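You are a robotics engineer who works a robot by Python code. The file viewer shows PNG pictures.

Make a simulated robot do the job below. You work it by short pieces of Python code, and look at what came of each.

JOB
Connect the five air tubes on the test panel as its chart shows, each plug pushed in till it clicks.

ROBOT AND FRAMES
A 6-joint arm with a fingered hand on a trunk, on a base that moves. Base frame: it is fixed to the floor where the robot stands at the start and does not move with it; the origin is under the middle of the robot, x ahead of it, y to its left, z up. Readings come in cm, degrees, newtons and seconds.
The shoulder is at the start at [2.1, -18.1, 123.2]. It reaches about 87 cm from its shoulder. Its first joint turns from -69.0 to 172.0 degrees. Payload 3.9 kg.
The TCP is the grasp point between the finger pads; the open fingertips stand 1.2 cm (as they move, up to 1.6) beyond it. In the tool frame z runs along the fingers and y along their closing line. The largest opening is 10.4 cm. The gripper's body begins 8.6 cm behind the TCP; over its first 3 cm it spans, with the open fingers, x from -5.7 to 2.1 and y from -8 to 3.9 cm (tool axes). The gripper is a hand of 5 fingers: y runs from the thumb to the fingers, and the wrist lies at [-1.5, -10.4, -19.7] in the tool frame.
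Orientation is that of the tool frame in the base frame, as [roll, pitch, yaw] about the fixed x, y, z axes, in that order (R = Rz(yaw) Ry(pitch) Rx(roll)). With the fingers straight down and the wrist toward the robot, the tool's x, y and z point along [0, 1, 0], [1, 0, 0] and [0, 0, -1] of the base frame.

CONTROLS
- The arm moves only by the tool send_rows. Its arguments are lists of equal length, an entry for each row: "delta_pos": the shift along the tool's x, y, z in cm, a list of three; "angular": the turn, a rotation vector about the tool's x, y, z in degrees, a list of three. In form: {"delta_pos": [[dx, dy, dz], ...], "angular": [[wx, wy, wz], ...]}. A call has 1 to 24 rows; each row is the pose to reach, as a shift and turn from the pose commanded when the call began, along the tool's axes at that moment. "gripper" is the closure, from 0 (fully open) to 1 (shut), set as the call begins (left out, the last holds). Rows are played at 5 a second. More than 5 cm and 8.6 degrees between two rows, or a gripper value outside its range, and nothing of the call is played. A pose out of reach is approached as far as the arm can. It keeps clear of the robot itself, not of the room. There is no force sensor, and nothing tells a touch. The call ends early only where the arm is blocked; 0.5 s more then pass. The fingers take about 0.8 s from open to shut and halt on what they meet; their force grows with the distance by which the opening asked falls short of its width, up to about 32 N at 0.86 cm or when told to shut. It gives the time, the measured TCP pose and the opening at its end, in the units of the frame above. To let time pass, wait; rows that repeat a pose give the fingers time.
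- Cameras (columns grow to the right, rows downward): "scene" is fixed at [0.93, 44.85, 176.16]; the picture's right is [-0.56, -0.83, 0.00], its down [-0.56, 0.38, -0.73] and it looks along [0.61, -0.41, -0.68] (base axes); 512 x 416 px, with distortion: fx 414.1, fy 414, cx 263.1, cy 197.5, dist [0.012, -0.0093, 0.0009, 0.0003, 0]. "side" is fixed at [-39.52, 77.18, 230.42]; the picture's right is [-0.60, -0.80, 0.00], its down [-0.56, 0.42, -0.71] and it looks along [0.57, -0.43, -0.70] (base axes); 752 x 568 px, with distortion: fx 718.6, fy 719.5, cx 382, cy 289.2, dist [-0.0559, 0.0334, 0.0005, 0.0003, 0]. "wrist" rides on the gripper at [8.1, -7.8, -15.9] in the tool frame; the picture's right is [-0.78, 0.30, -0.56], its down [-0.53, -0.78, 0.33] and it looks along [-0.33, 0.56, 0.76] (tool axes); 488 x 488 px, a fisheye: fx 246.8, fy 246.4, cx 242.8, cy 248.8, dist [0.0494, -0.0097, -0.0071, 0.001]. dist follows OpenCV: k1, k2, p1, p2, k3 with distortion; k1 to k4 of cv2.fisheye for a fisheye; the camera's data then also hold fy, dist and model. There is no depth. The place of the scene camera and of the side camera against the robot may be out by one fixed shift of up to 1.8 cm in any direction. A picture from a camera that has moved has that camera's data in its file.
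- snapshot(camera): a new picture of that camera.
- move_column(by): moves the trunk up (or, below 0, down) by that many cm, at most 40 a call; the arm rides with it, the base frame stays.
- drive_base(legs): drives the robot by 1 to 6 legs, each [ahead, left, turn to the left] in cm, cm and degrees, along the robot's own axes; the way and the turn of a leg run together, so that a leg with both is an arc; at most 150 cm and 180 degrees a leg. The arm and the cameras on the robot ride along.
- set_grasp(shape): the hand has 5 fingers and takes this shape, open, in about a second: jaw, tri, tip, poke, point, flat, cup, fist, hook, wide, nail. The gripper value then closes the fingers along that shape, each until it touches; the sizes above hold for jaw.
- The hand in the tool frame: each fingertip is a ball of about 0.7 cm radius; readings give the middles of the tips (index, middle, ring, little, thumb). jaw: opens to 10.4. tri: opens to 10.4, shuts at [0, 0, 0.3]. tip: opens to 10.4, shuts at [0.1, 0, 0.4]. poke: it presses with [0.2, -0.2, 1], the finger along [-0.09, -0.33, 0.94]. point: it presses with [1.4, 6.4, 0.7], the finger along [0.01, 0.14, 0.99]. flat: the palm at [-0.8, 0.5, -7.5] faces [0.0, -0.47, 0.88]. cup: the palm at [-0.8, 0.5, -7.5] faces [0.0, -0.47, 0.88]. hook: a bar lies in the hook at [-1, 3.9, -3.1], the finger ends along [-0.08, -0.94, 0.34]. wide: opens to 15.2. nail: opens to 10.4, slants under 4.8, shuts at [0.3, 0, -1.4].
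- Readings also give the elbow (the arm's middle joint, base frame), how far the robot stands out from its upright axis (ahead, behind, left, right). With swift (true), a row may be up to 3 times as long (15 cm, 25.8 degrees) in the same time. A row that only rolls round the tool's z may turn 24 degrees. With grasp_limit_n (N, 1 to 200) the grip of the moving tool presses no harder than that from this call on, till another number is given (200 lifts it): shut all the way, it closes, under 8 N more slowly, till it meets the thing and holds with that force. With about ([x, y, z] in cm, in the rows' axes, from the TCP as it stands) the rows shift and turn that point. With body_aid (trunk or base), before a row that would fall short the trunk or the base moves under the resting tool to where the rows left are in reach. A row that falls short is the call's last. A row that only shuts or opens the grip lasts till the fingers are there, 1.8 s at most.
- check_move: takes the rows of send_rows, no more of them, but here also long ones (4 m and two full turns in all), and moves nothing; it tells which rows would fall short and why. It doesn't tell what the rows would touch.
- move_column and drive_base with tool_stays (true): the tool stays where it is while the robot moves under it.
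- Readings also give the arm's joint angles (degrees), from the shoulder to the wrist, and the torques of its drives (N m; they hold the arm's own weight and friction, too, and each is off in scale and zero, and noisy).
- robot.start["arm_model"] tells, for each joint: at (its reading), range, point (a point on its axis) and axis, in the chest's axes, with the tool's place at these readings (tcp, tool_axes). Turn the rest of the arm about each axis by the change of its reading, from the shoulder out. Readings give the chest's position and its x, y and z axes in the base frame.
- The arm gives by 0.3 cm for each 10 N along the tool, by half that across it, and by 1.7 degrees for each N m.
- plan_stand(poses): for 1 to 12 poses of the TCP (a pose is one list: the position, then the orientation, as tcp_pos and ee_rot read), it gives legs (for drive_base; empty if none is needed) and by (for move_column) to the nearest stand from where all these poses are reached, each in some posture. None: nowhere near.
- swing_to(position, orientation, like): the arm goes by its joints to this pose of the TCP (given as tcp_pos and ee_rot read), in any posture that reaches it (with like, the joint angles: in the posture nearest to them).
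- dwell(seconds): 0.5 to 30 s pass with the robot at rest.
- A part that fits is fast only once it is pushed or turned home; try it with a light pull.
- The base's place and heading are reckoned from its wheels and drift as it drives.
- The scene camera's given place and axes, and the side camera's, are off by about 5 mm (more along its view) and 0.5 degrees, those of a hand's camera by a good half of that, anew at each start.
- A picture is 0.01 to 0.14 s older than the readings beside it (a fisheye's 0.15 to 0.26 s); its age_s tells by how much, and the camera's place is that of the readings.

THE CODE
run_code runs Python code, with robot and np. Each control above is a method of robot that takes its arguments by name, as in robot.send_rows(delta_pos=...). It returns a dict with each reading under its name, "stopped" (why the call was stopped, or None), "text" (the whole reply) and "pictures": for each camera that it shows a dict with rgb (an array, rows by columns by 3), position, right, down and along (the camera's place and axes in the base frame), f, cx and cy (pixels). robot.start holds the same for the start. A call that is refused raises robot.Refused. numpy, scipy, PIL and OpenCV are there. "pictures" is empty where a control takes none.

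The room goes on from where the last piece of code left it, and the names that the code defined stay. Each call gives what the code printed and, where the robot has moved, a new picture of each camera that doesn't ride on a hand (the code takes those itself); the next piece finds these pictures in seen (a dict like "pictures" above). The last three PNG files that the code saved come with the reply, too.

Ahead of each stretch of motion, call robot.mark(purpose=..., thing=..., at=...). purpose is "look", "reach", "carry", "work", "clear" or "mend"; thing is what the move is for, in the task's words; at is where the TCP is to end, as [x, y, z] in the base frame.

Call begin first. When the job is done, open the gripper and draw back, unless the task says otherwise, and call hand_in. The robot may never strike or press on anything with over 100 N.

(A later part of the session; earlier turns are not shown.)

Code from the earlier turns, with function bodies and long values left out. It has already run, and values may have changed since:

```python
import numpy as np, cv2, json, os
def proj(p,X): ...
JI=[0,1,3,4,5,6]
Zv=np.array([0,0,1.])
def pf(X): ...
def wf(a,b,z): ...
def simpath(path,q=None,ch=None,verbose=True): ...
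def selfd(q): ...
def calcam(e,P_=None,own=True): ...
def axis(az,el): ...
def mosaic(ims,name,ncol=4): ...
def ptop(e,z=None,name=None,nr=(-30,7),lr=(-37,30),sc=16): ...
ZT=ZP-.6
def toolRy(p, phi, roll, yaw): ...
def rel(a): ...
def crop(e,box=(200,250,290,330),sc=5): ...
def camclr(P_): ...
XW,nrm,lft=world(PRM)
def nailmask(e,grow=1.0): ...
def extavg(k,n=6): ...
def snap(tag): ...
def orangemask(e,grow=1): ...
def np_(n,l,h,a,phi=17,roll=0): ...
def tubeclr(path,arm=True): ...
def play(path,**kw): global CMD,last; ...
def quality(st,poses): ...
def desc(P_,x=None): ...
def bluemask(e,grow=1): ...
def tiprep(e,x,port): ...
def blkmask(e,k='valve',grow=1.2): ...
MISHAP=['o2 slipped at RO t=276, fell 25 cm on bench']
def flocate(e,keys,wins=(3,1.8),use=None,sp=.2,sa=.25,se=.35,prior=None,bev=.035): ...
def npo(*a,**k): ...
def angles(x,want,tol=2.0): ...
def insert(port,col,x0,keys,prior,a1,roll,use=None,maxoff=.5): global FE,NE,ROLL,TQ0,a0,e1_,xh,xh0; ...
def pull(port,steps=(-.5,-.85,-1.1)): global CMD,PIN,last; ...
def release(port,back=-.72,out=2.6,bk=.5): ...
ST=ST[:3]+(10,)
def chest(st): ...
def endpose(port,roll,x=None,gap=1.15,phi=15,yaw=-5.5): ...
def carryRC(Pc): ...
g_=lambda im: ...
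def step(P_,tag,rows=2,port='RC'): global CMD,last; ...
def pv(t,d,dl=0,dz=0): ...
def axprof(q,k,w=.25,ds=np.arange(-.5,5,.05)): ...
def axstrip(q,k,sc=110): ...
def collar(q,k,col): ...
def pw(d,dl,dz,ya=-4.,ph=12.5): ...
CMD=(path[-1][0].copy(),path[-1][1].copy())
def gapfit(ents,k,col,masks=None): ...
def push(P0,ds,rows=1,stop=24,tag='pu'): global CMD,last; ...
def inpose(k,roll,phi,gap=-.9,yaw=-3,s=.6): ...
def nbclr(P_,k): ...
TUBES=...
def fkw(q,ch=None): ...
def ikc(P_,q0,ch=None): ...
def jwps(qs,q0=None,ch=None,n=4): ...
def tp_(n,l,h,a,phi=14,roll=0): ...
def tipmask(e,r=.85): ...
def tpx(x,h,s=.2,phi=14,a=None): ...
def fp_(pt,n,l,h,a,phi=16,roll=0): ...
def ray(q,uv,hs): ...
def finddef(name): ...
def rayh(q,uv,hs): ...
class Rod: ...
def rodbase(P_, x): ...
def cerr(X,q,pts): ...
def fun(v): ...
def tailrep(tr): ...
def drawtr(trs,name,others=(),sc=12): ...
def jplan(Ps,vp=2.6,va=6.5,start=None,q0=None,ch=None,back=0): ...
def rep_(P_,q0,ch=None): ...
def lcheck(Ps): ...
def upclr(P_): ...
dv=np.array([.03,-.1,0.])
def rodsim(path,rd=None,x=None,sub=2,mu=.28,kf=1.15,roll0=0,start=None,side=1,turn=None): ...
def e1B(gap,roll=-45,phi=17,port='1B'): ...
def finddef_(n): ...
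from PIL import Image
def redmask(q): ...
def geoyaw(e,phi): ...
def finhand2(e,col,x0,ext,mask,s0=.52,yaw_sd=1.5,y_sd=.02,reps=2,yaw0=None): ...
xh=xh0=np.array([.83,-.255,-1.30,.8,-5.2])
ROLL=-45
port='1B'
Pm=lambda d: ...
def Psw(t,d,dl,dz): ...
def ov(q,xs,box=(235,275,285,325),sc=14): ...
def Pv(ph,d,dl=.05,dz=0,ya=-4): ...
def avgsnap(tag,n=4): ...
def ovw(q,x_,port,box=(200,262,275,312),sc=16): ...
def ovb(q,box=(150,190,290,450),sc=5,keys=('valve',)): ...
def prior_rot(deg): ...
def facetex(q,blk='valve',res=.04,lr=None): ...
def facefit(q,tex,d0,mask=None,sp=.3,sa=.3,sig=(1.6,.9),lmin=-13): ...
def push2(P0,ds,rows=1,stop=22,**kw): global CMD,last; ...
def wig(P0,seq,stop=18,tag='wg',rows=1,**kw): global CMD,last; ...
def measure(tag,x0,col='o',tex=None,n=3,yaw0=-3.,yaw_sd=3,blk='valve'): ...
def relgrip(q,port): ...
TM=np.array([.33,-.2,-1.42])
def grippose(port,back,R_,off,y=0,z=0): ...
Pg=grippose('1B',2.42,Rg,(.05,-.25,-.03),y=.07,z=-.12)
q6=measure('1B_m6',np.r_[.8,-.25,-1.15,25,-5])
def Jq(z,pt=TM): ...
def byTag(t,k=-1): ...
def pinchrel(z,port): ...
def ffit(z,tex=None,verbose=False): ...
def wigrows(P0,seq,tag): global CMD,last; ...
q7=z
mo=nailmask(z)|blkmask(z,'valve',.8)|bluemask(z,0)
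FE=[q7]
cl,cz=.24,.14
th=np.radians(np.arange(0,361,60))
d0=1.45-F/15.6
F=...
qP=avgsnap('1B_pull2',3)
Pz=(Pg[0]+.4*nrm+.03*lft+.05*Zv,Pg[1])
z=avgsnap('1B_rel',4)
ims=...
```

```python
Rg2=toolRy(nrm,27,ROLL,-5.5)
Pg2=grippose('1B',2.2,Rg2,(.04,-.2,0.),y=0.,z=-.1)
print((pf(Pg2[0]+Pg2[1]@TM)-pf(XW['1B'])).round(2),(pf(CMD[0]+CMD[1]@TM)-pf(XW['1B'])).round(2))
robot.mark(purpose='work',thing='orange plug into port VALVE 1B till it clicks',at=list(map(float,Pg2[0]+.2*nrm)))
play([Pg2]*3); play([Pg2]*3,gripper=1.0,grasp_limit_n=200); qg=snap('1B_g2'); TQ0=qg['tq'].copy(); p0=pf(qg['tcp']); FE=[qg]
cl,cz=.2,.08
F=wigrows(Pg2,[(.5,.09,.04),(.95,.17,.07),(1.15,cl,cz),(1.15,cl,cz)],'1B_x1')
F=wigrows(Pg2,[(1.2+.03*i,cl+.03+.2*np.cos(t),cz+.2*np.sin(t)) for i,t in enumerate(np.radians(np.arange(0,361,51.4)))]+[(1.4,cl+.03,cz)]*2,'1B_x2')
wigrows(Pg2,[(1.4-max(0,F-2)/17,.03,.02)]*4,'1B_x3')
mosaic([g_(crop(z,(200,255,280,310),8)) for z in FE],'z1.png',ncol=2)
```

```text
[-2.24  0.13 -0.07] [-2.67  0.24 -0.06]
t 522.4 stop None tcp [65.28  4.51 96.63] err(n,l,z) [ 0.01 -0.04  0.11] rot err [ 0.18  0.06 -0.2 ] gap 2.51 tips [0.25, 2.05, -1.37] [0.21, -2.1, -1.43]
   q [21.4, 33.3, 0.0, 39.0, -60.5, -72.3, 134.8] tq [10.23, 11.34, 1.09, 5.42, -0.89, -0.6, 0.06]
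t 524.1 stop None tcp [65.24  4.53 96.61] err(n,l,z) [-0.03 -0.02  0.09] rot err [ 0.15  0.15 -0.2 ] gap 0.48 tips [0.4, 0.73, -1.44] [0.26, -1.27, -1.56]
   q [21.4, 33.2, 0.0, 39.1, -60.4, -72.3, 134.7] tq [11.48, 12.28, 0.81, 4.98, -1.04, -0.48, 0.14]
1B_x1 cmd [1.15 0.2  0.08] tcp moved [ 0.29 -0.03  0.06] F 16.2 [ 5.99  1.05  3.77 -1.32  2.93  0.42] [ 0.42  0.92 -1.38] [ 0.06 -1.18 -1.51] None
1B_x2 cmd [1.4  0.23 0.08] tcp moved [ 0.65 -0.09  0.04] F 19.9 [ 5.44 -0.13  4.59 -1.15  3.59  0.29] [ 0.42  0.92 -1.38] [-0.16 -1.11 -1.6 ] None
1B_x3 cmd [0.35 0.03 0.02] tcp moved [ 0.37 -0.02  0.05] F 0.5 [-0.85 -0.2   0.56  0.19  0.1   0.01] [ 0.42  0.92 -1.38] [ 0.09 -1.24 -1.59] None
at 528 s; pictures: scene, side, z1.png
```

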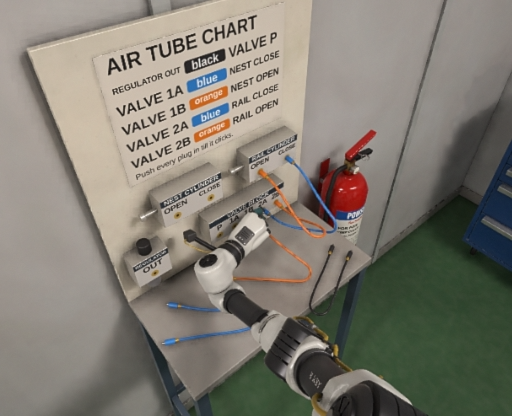

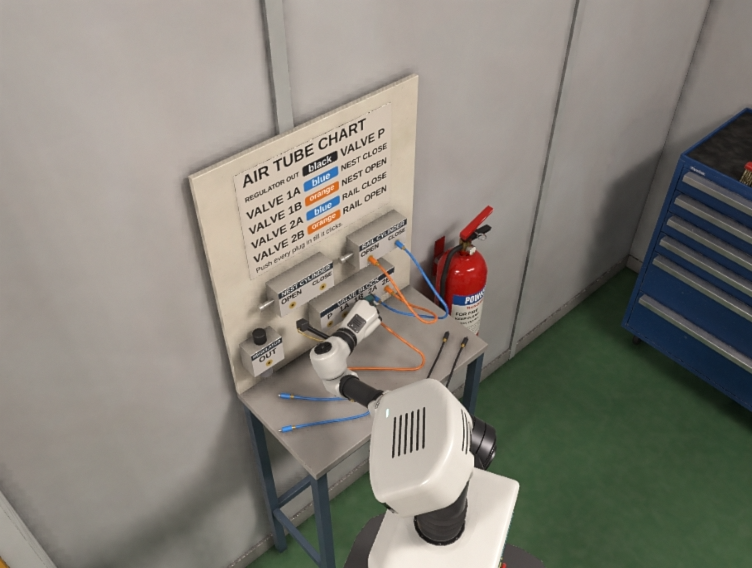

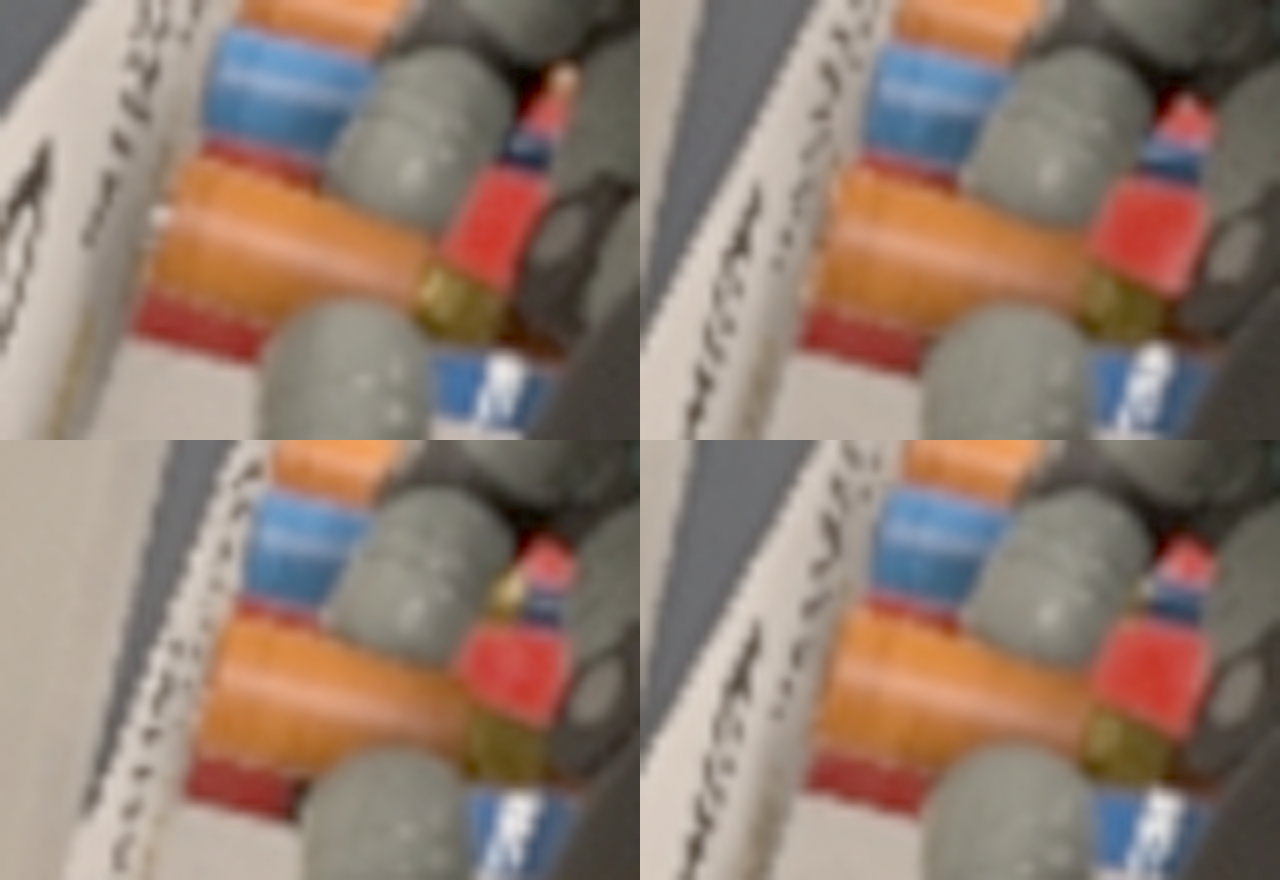

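```python
def noseprof(z,k,off=(.45,-.45)):
    # colour along the plug's length at two lines beside the pin and on the axis
    cam=calcam(z); ds=np.arange(-.4,.8,.02); I=z['rgb'].astype(np.float32); out=[]
    for dz in (.42,0,-.42):
        u=proj(cam,XW[k]-ds[:,None]*nrm+dz*Zv+(np.sqrt(.63**2-dz**2) if False else 0)*lft).astype(np.float32); p=cv2.remap(I,u[None,:,0].copy(),u[None,:,1].copy(),cv2.INTER_CUBIC)[0]
        y=(p[:,0]-p[:,2])/(p.sum(1)) ; y=np.abs(y-y[:8].mean()); thr=y[-12:].mean()/2; i=np.argmax(y>thr); out.append(round(float(ds[i]),2))
    return out
za=avgsnap('1B_a',4); ffit(za); zb=byTag('1B_rel')
for zz in (zb,za): print(zz['tag'],{k:noseprof(zz,k) for k in ('1B','2A','2B')})
F=wigrows(Pg2,[(.1,-.02,0),(-.1,-.05,-.02),(-.12,-.05,-.02),(-.12,-.05,-.02)],'1B_pull3')
zc=avgsnap('1B_c',4); ffit(zc); print(zc['tag'],{k:noseprof(zc,k) for k in ('1B','2A','2B')})
Image.fromarray(np.vstack([g_(crop(k,(200,245,280,300),11)) for k in (za,zc)])).save('z1.png')
```

```text
1B_rel {'1B': [0.18, 0.24, 0.18], '2A': [0.12, 0.12, 0.2], '2B': [0.14, 0.14, 0.0]}
1B_a {'1B': [0.06, 0.02, 0.08], '2A': [0.12, 0.1, 0.16], '2B': [0.14, 0.1, -0.26]}
1B_pull3 cmd [-0.12 -0.05 -0.02] tcp moved [ 0.24 -0.1  -0.08] F -7.8 [-3.53 -0.23 -0.96  0.73 -1.42 -0.2 ] [ 0.42  0.92 -1.38] [ 0.09 -1.19 -1.49] None
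1B_c {'1B': [0.08, 0.08, 0.06], '2A': [0.12, 0.12, 0.14], '2B': [0.1, 0.12, -0.1]}
at 529 s; pictures: scene, side, z1.png
```

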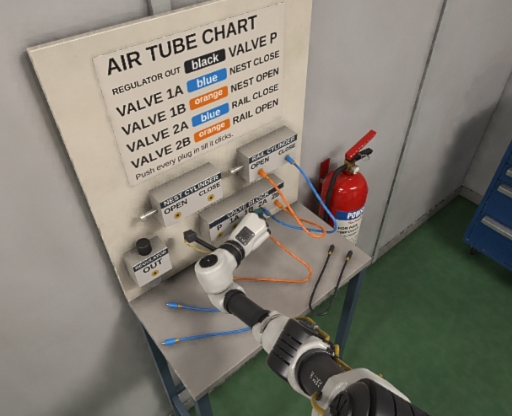

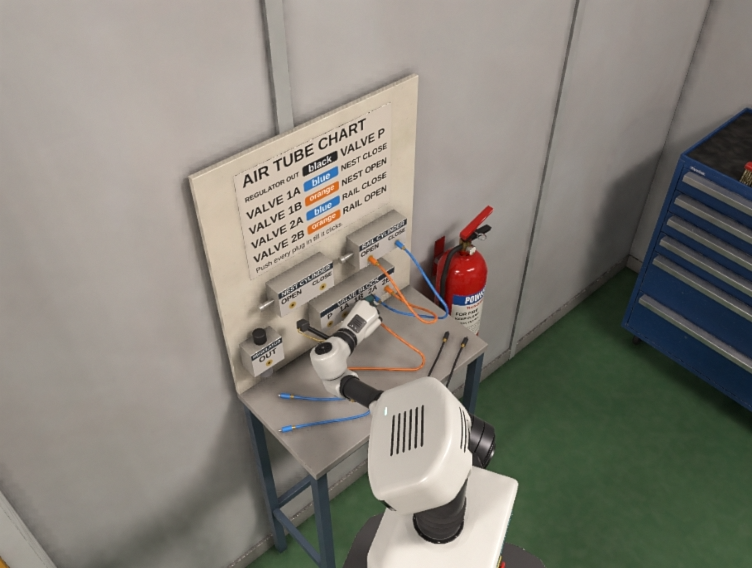

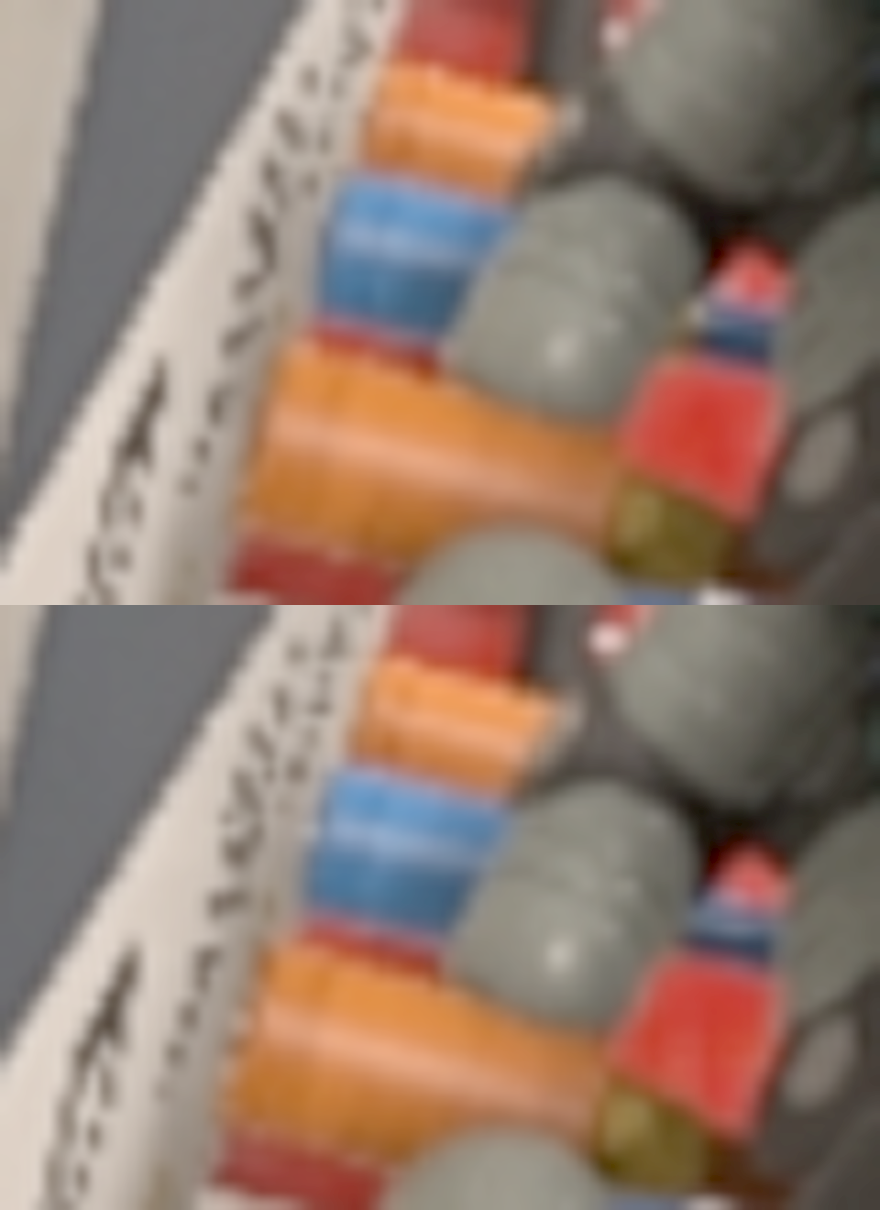

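```python
PIN=(Pg2[0]+.3*nrm,Pg2[1]); release('1B',back=0)
MISHAP.append('1B: pin bound in the bore; needed two fresh grips and a wiggle to click') if isinstance(MISHAP,list) else None
EX=[extavg(k,4) for k in 'SD']; e=avgsnap('1B_after',3)
Image.fromarray(np.vstack([ptop(EX[0],sc=14),ptop(EX[1],sc=14)])).save('b.png'); Image.fromarray(e['rgb']).resize((976,976),Image.LANCZOS).save('w.png')
for n in ['rodsim','tailrep','drawtr','benchfit','seatrep','nbclr','quality','selfd','tubeclr','rcheck','fp_','upclr','search','stand','ridden','ikc','rep_','T3','rayh','smooth','toolRy','toolR','addplug']:
    r=finddef_(n); print(r if r else '')
```

```text
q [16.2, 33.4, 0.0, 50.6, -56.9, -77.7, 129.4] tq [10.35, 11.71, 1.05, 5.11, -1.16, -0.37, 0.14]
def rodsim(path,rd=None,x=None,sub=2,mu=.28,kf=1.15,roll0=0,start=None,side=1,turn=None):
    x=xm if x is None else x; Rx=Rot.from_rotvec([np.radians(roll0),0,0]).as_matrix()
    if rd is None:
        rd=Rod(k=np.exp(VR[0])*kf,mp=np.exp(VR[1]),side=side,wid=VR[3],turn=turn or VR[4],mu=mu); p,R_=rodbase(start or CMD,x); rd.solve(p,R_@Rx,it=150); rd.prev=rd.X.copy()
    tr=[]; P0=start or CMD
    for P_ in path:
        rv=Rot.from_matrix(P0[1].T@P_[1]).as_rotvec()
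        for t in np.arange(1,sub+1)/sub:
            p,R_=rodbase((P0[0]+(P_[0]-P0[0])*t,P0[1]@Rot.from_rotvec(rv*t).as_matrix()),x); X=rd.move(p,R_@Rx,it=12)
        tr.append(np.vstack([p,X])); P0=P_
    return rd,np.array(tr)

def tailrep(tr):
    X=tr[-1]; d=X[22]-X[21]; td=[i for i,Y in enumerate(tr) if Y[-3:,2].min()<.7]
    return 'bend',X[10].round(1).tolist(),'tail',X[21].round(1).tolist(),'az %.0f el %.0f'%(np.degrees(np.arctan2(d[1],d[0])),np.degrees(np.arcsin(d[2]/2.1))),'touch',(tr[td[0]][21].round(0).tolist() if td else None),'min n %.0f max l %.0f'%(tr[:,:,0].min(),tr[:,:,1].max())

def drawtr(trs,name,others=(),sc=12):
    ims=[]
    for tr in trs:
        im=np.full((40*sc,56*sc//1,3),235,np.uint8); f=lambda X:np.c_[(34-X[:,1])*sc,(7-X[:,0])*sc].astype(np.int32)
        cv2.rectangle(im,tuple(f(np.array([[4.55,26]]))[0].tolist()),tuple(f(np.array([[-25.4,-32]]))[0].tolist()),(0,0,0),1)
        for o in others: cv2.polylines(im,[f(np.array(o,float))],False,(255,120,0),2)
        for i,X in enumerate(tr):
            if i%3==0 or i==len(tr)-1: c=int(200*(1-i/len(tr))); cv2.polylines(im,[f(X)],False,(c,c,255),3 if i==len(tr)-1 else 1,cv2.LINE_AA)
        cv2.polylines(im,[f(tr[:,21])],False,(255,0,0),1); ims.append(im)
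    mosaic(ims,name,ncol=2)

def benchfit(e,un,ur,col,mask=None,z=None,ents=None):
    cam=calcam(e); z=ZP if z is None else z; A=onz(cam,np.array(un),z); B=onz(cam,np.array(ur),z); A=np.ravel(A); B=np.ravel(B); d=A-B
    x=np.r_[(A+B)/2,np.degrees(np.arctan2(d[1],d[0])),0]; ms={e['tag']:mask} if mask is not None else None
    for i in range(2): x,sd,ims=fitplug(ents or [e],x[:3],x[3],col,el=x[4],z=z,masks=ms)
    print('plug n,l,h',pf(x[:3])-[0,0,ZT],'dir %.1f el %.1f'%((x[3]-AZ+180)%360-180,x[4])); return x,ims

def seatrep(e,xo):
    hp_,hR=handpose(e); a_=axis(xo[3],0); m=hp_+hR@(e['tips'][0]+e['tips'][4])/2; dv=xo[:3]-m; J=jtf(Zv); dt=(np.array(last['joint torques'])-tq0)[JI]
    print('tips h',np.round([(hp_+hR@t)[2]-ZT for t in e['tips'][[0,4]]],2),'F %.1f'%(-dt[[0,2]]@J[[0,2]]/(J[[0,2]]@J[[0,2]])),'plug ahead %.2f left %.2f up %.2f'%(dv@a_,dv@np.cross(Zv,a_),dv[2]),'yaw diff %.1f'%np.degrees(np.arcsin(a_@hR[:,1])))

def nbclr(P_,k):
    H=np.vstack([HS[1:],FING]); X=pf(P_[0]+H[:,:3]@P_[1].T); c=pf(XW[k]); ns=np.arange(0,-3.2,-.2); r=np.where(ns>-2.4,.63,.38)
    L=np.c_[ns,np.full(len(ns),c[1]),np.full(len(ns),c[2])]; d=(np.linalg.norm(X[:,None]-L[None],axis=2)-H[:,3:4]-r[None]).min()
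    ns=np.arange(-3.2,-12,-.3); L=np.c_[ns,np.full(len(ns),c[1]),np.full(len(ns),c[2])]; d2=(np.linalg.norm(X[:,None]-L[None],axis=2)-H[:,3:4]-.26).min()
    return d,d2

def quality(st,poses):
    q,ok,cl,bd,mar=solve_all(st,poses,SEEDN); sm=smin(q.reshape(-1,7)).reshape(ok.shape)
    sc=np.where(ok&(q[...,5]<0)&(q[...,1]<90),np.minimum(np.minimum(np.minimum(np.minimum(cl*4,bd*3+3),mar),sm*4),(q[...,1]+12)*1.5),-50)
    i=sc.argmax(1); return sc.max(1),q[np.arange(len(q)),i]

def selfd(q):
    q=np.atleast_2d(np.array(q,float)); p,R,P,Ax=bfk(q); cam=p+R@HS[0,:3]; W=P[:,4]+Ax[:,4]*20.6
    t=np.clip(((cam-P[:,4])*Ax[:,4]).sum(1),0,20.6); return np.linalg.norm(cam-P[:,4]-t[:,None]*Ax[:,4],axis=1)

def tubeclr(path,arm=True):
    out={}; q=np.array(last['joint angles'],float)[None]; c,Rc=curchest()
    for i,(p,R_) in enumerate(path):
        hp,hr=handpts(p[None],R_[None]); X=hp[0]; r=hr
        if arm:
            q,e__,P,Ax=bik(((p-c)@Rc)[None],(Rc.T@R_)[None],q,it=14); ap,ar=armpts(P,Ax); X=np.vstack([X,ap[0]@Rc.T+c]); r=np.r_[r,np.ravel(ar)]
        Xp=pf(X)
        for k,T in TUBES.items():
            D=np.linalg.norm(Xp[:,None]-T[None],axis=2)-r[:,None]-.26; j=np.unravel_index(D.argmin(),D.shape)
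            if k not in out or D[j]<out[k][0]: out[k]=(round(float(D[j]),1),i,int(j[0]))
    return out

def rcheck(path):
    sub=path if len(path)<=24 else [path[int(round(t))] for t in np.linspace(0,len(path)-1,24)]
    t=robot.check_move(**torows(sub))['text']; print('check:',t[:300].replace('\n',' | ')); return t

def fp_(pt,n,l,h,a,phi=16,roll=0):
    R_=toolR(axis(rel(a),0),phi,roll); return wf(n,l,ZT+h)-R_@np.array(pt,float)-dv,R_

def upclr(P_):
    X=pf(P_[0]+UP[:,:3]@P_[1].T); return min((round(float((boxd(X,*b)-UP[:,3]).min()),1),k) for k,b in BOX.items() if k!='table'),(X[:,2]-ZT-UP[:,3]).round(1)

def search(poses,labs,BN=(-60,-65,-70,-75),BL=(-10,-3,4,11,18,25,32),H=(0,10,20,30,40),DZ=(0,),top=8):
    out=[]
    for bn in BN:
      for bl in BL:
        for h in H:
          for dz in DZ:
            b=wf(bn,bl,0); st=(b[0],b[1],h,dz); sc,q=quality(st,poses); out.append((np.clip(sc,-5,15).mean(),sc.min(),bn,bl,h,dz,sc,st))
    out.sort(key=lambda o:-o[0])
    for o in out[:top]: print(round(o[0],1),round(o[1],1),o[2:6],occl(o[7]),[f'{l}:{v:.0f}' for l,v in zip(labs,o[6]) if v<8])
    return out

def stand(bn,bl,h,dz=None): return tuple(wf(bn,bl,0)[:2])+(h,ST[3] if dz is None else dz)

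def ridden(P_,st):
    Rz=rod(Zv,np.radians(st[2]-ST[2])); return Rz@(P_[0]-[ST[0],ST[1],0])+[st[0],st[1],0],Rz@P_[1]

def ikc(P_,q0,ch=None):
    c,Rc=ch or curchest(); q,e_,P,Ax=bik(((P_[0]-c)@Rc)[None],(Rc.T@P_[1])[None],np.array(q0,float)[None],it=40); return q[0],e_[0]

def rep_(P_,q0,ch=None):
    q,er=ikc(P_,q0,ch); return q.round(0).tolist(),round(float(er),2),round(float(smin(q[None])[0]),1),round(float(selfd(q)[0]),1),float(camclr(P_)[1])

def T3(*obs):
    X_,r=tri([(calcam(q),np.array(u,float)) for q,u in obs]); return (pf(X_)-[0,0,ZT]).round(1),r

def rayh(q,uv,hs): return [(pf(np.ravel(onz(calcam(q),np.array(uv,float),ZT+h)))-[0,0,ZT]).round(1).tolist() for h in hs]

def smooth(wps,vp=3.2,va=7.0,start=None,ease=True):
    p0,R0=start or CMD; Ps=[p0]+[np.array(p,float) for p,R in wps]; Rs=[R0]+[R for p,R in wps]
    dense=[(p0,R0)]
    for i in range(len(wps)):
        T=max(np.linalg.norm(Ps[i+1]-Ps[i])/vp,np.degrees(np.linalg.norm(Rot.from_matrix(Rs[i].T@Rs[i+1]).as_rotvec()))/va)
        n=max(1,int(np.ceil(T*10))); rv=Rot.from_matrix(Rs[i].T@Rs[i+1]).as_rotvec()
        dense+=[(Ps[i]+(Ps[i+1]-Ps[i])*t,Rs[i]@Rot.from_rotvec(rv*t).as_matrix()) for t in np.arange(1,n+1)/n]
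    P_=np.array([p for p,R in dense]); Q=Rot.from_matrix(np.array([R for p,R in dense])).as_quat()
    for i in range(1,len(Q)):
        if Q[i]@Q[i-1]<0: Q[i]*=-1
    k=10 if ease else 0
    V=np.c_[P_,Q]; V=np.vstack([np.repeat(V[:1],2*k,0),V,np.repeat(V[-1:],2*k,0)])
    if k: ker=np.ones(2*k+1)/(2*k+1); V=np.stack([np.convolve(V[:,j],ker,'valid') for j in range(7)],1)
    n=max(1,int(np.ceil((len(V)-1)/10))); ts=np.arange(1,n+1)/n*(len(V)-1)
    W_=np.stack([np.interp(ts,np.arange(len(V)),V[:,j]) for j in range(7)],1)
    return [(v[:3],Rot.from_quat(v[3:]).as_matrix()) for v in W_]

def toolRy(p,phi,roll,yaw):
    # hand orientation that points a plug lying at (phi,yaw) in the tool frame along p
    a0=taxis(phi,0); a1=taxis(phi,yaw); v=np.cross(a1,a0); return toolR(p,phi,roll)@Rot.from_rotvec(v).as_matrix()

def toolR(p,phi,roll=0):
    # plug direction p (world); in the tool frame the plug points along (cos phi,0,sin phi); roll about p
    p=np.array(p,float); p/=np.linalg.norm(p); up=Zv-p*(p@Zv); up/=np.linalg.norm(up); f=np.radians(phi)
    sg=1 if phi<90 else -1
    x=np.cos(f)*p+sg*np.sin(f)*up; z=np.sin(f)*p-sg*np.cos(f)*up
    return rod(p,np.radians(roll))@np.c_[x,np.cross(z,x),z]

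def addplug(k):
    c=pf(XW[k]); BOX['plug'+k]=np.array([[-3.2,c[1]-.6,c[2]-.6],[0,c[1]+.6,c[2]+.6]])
at 532 s; pictures: scene, side, b.png, w.png
```

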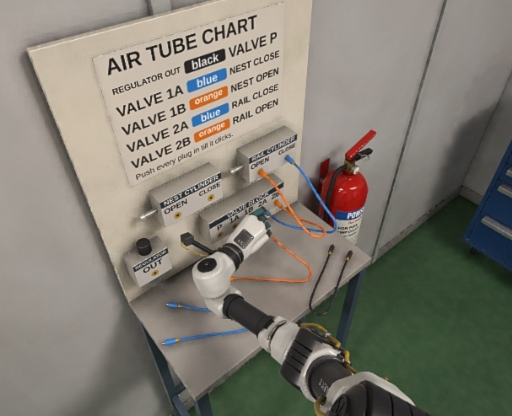

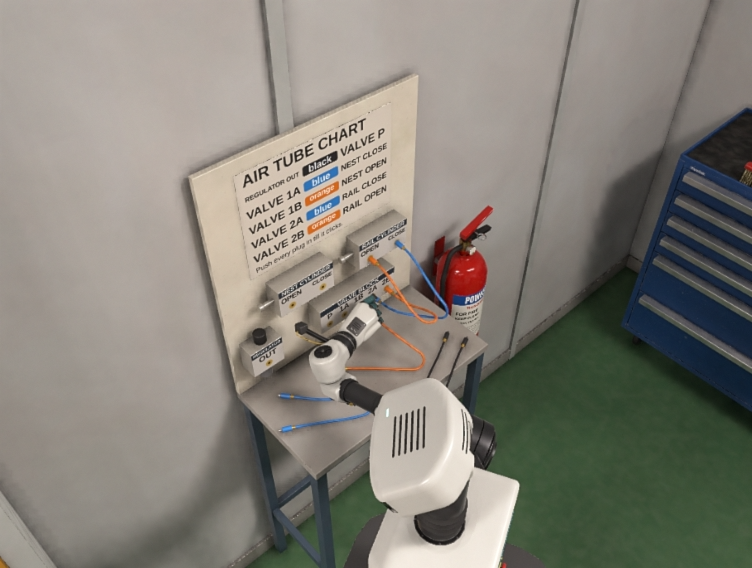

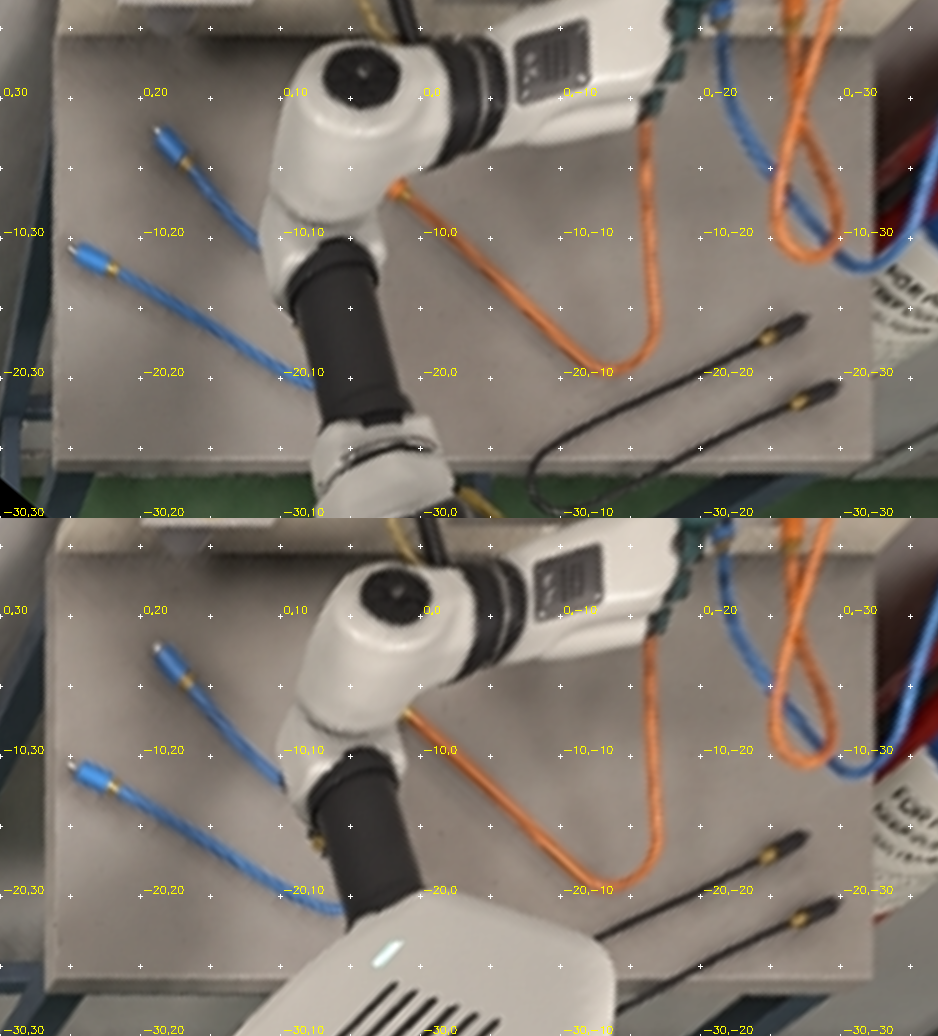

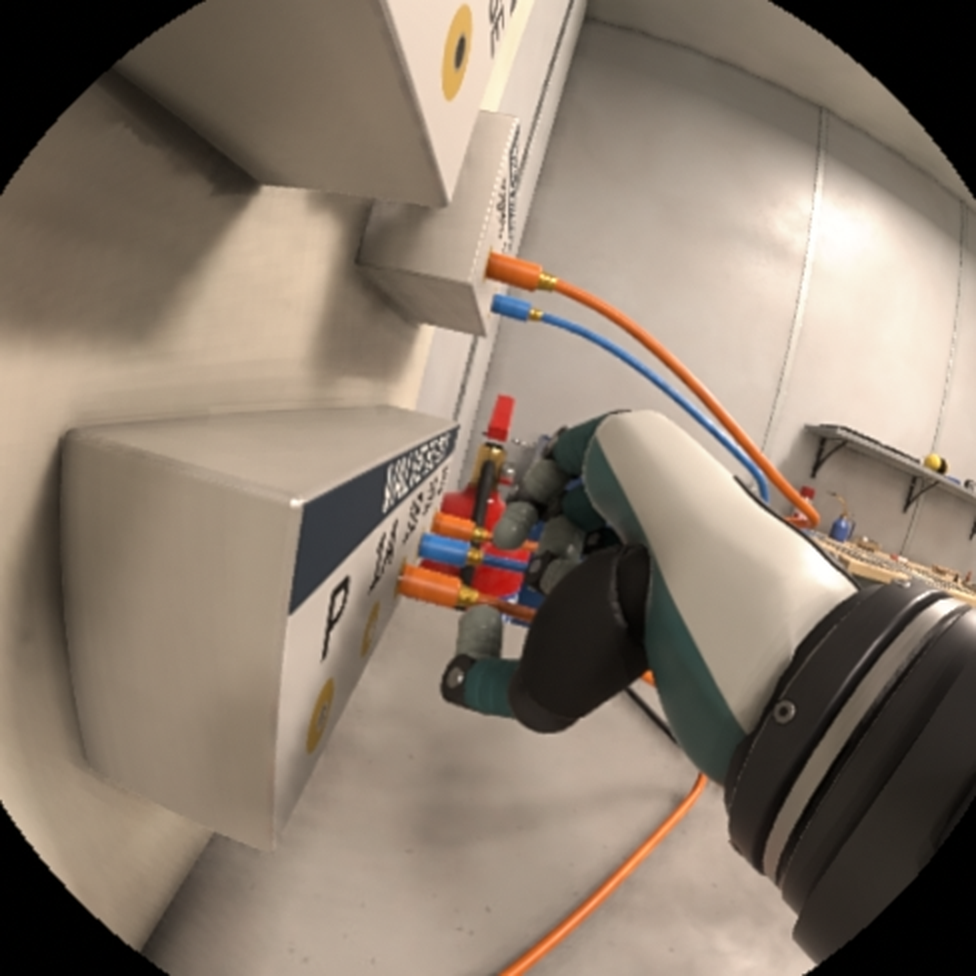

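```python
ffit(e,verbose=True); print({k:noseprof(e,k) for k in ('1B','2A','2B','RO','RC')})
Image.fromarray(np.hstack([g_(crop(e,(190,245,260,315),12)),g_(crop(e,(225,110,295,180),12))])).save('z1.png')
print(finddef_('solve_all')); print(finddef_('occl')); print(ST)
poses=[];labs=[]
for k,rs in (('NO',(-45,-20,0,15,30,45,60,75)),('NC',(0,30,45,60,75)),('1A',(-45,)),('P',(-30,-45,-60)),('OUT',(-30,0,25,40))):
    for r_ in rs: poses.append(inpose(k,r_,25)); labs.append(f'{k}{r_}')
poses+= [np_(-6,2,.7,47,18),np_(-3.3,18,.7,38,18)]; labs+=['X1','bB']
for dz in (0,5,10,15,20,25):
    sc,qq=quality(ST[:3]+(dz,),poses); print(dz,' '.join(f'{l}:{v:.0f}' for l,v in zip(labs,sc)))
```

```text
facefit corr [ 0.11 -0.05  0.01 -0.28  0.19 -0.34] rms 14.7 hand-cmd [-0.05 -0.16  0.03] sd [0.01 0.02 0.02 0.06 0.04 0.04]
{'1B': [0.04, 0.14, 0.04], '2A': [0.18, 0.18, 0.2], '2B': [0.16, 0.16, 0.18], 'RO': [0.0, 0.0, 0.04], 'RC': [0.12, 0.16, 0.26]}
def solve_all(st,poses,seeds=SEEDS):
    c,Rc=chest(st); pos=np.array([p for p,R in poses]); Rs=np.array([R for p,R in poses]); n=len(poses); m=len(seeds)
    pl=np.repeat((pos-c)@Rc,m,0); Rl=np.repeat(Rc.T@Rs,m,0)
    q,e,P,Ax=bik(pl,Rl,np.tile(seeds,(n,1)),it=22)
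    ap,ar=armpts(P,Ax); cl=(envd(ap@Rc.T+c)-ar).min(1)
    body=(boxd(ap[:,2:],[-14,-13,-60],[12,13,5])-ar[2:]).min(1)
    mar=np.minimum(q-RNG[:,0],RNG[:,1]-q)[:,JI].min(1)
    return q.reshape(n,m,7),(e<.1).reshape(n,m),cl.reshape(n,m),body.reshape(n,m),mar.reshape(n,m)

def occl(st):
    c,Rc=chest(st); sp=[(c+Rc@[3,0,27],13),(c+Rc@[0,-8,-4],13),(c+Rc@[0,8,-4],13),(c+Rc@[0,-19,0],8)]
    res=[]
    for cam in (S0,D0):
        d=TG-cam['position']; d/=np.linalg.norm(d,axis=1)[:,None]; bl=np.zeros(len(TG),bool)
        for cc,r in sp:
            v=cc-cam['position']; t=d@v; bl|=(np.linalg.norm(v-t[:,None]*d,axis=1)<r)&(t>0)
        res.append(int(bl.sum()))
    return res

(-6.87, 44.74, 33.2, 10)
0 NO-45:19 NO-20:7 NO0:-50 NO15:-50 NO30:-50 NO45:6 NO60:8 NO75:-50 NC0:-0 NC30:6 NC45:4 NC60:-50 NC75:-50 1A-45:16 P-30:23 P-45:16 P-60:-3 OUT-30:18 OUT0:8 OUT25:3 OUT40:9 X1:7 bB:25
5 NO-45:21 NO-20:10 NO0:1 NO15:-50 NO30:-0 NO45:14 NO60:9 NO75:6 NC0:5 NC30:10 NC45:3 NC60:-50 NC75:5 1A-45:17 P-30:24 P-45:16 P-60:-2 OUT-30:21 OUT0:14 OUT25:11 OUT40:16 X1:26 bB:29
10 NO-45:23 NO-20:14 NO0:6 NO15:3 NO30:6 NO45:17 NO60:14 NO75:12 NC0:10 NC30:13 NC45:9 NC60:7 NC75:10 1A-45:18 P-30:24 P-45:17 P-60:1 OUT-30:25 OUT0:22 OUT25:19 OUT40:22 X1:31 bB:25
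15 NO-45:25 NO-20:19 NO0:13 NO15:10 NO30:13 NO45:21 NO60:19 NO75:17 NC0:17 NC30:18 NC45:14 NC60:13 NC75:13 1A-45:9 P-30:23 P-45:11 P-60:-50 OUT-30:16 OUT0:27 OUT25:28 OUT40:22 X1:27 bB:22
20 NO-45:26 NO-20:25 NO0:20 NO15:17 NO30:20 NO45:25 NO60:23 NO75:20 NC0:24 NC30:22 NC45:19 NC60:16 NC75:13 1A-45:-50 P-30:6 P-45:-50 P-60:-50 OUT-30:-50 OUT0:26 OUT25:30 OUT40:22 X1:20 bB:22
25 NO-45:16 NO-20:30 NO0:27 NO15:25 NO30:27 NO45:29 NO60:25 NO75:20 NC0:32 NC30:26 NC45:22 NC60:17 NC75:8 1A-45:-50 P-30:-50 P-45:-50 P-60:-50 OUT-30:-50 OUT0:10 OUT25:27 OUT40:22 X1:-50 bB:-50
at 532 s; pictures: z1.png
```

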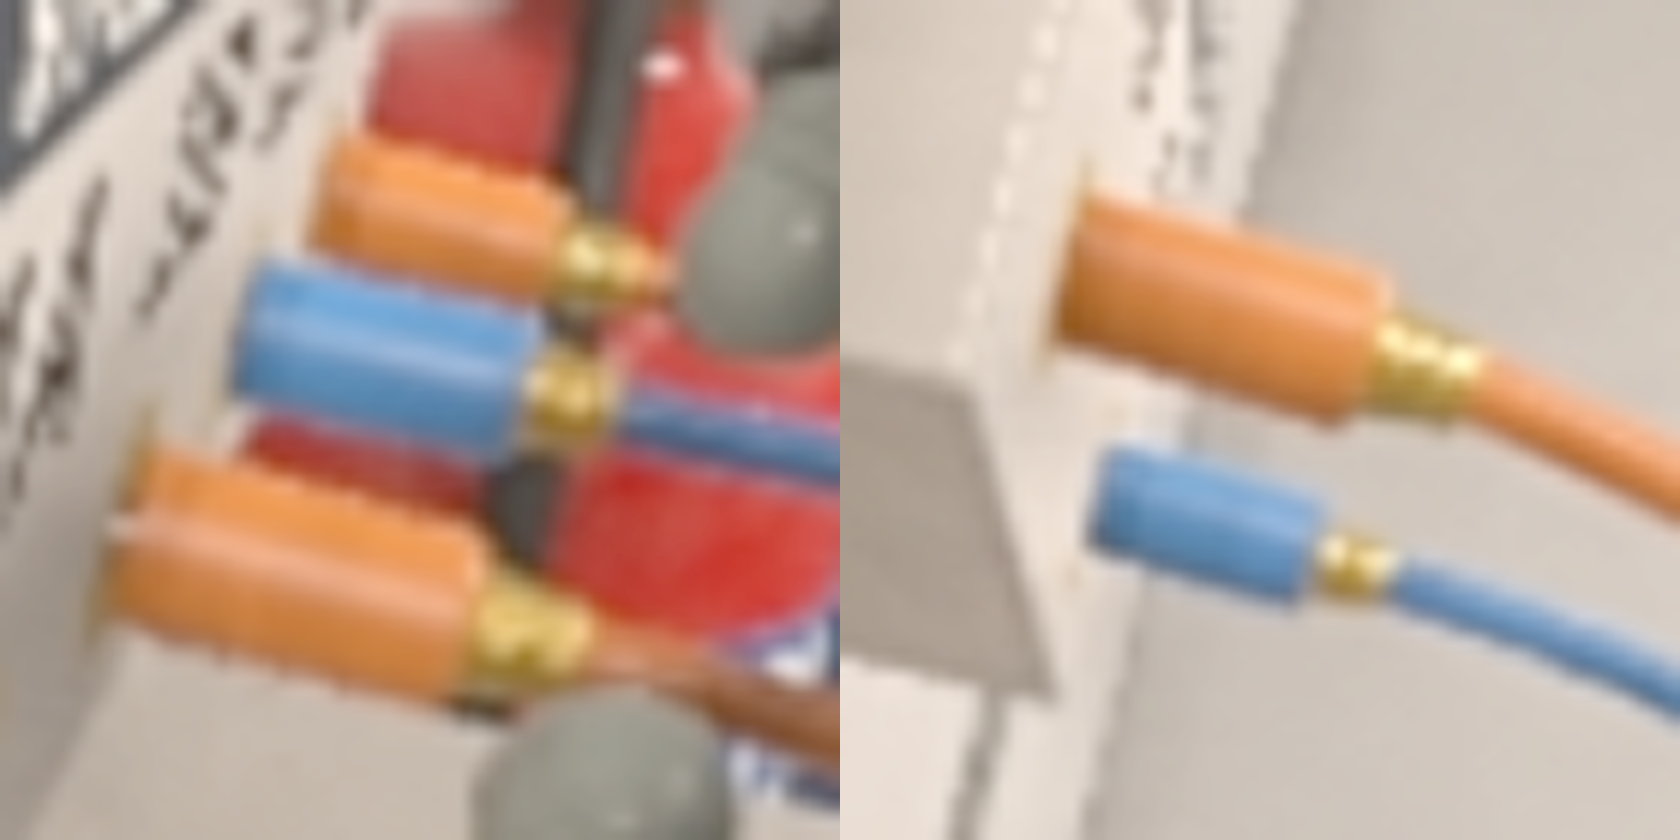

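```python
def dense(P,step=.7):
    P=np.array(P,float); s=np.r_[0,np.cumsum(np.linalg.norm(np.diff(P,axis=0),axis=1))]; t=np.arange(0,s[-1],step); return np.c_[[np.interp(t,s,P[:,j]) for j in range(3)]].T
print({k:(v.shape,v[0].round(1),v[len(v)//2].round(1)) for k,v in TUBES.items()})
TUBES['o2']=dense([(-3.2,-9.6,11.3),(-9,-10.2,10),(-14,-11.5,7),(-18,-13,3.5),(-19.8,-12,1.5),(-18,-9.5,1),(-12,-3.5,.5)])+[0,0,ZT]
Ppre=np_(-6.3,1.8,3.7,47,18,-1.5); Ppre=(Ppre[0]-dv,Ppre[1])
W1=(CMD[0]+3.5*lft-2.5*nrm+.5*Zv,toolRy(axis(rel(8),0),27,-38,-4))
path=jplan([W1,Ppre],vp=2.8,va=7)+[Ppre]*2
rows,qe=simpath(path); print(len(path),min(camclr(p)[1] for p in path),tubeclr(path),selfd(rows[:,:6]@np.eye(7)[JI]).min())
for p in path: print(desc(p,xh0))
PNO=inpose('NO',42,24,gap=1.2); print(rep_(PNO,qe))
sc,qq=quality(ST,[PNO]); print(sc,qq.round(0))
```

```text
{'o1': ((60, 3), array([ -3. , -19.2,  97.4]), array([-21.9, -19.2, 101.9])), 'b1': ((60, 3), array([ -3. , -14.4,  97.4]), array([-22. , -23.3, 100.9]))}
q_end [ -9.  48.  84.  12. -51.  89.] err 0.00 armclr 5.7 handclr 1.7 smin 6.8 maxstep 9 margin 37
15 2.89 {'o1': (7.0, 0, 13), 'b1': (5.7, 0, 12), 'o2': (1.4, 6, 17)} 12.117501377472491
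[ -3.3  -7.5  13.1  19.8  18.2 -49.8]
[ -4.2  -6.5  13.4  21.9  18.7 -47.5]
[ -5.1  -5.2  13.2  24.9  18.7 -43.8]
[ -5.4  -4.5  12.3  27.3  17.5 -39.2]
[ -5.2  -4.3  10.7  29.4  15.6 -34. ]
[ -5.1  -3.9   9.3  32.   14.1 -28.9]
[ -5.   -3.3   7.9  34.9  13.1 -24. ]
[ -5.1  -2.5   6.8  38.2  12.7 -19.3]
[ -5.2  -1.5   5.7  41.7  12.9 -14.9]
[ -5.4  -0.3   4.9  45.4  13.7 -10.6]
[-5.7  1.   4.2 49.3 15.2 -6.6]
[-5.9  2.   3.8 51.9 16.5 -4.1]
[-6.   2.4  3.7 52.9 17.  -3.2]
[-6.   2.4  3.7 52.9 17.  -3.2]
[-6.   2.4  3.7 52.9 17.  -3.2]
([16.0, 64.0, 0.0, 99.0, 58.0, -95.0, 142.0], 0.0, 3.5, 15.7, 5.13)
[14.04] [[ 16.  64.   0. 100.  58. -95. 142.]]
at 532 s; pictures: none, as the robot has not moved
```

```python
Pk=np_(-6.3,1.8,.7,47,18,-1.5); xc=np.array([.85,-.3,-1.25,18,-4.])
def planpose(n,l,h,az,el,roll,x=xc,phi=None):
    R_=toolRy(axis(rel(az),el),x[3] if phi is None else phi,roll,x[4]); return wf(n,l,ZT+h)-R_@x[:3],R_
for roll in (35,42,50):
  PNO=inpose('NO',roll,24,gap=1.3); up=(Pk[0]+2*Zv,Pk[1])
  for mid in ([],[planpose(-7,6,13,30,8,15)]):
    try:
        cp=jplan([up]+mid+[inpose('NO',roll,24,gap=3.5),PNO],vp=2.8,va=7,start=Pk,q0=qe)
        print(roll,len(mid),len(cp),'cam',min(camclr(p)[1] for p in cp),end=' '); rows,_=simpath(cp,q=qe)
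    except Exception as ex: print(roll,ex)
PNO=inpose('NO',42,24,gap=1.3); cp=jplan([up,inpose('NO',42,24,gap=3.5),PNO],vp=2.8,va=7,start=Pk,q0=qe); rows,_=simpath(cp,q=qe)
for p,r in zip(cp,rows): print(desc(p,xc),r[[0,1,2,3,4,5,7,8,9]].round(0),camclr(p))
```

```text
35 0 15 cam 2.69 q_end [  20.   57.  100.   45. -104.  137.] err 0.00 armclr 9.5 handclr 0.7 smin 3.0 maxstep 6 margin 11
35 1 15 cam 5.23 q_end [  20.   57.  100.   45. -104.  137.] err 0.00 armclr 9.7 handclr 0.7 smin 2.6 maxstep 8 margin 11
42 0 16 cam 3.24 q_end [ 16.  64. 100.  58. -95. 142.] err 0.00 armclr 9.6 handclr 0.5 smin 0.8 maxstep 10 margin 20
42 1 16 cam 5.23 q_end [ 16.  64. 100.  58. -95. 142.] err 0.00 armclr 9.6 handclr 0.6 smin 0.6 maxstep 10 margin 20
50 ('ik', np.float64(0.7874093815148552))
50 ('ik', np.float64(0.7874093863113137))
q_end [ 16.  64. 100.  58. -95. 142.] err 0.00 armclr 9.6 handclr 0.5 smin 0.8 maxstep 10 margin 20
[-6.   2.3  1.3 51.  -0.1 -1.5] [ -7.  45.  79.  10. -48.  86.  10.   1.   8.] ('reg', np.float64(9.83))
[-6.   2.4  2.4 50.9  0.  -1.4] [ -8.  46.  82.  11. -49.  87.  11.   2.   8.] ('nest', np.float64(9.75))
[-5.6  2.4  3.7 49.3  1.6 -0.3] [ -8.  48.  83.  14. -50.  90.  12.   3.   8.] ('nest', np.float64(8.61))
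[-4.8  2.6  5.4 45.7  5.   2.1] [ -8.  51.  85.  17. -52.  94.  13.   2.   7.] ('nest', np.float64(7.0))
[-3.9  2.9  7.6 41.2  8.6  5.6] [ -7.  53.  87.  22. -54.  99.  12.   1.   7.] ('nest', np.float64(5.75))
[-3.2  3.3  9.9 36.4 11.6  9.5] [ -7.  56.  89.  27. -56. 104.  11.   1.   6.] ('nest', np.float64(4.7))
[-2.6  3.9 12.1 31.4 14.  14. ] [ -6.  60.  91.  33. -59. 110.  10.   1.   5.] ('nest', np.float64(3.8))
[-2.3  4.6 14.4 26.  15.5 18.9] [ -6.  63.  93.  38. -61. 116.  10.   1.   5.] ('nest', np.float64(3.24))
[-2.1  5.5 16.6 20.4 16.  24. ] [ -5.  67.  95.  44. -64. 122.  10.   1.   4.] ('nest', np.float64(4.16))
[-2.3  6.4 18.7 14.8 15.4 29.1] [ -5.  70.  98.  50. -66. 129.  10.   1.   3.] ('nest', np.float64(5.78))
[-2.8  7.5 20.8  9.4 13.7 33.7] [ -4.  74. 100.  56. -69. 135.  11.   3.   2.] ('panel', np.float64(6.55))
[-3.6  8.6 22.7  4.2 10.9 37.5] [ -4.  78. 103.  63. -72. 142.  12.   4.   1.] ('panel', np.float64(6.72))
[-4.6  9.5 24.3 -0.4  7.7 40.3] [ -3.  81. 105.  68. -75. 148.  13.   4.   1.] ('panel', np.float64(7.05))
[-4.5  9.8 25.3 -2.9  5.9 41.5] [  6.  74. 104.  65. -85. 147.  13.   4.   2.] ('panel', np.float64(6.64))
[-3.7 10.  25.4 -3.4  5.5 41.7] [ 13.  67. 101.  61. -92. 144.  12.   3.   3.] ('panel', np.float64(5.72))
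[-3.3 10.2 25.3 -3.3  5.2 41.8] [ 16.  64. 100.  58. -95. 142.  12.   3.   3.] ('panel', np.float64(5.23))
at 532 s; pictures: none, as the robot has not moved
```

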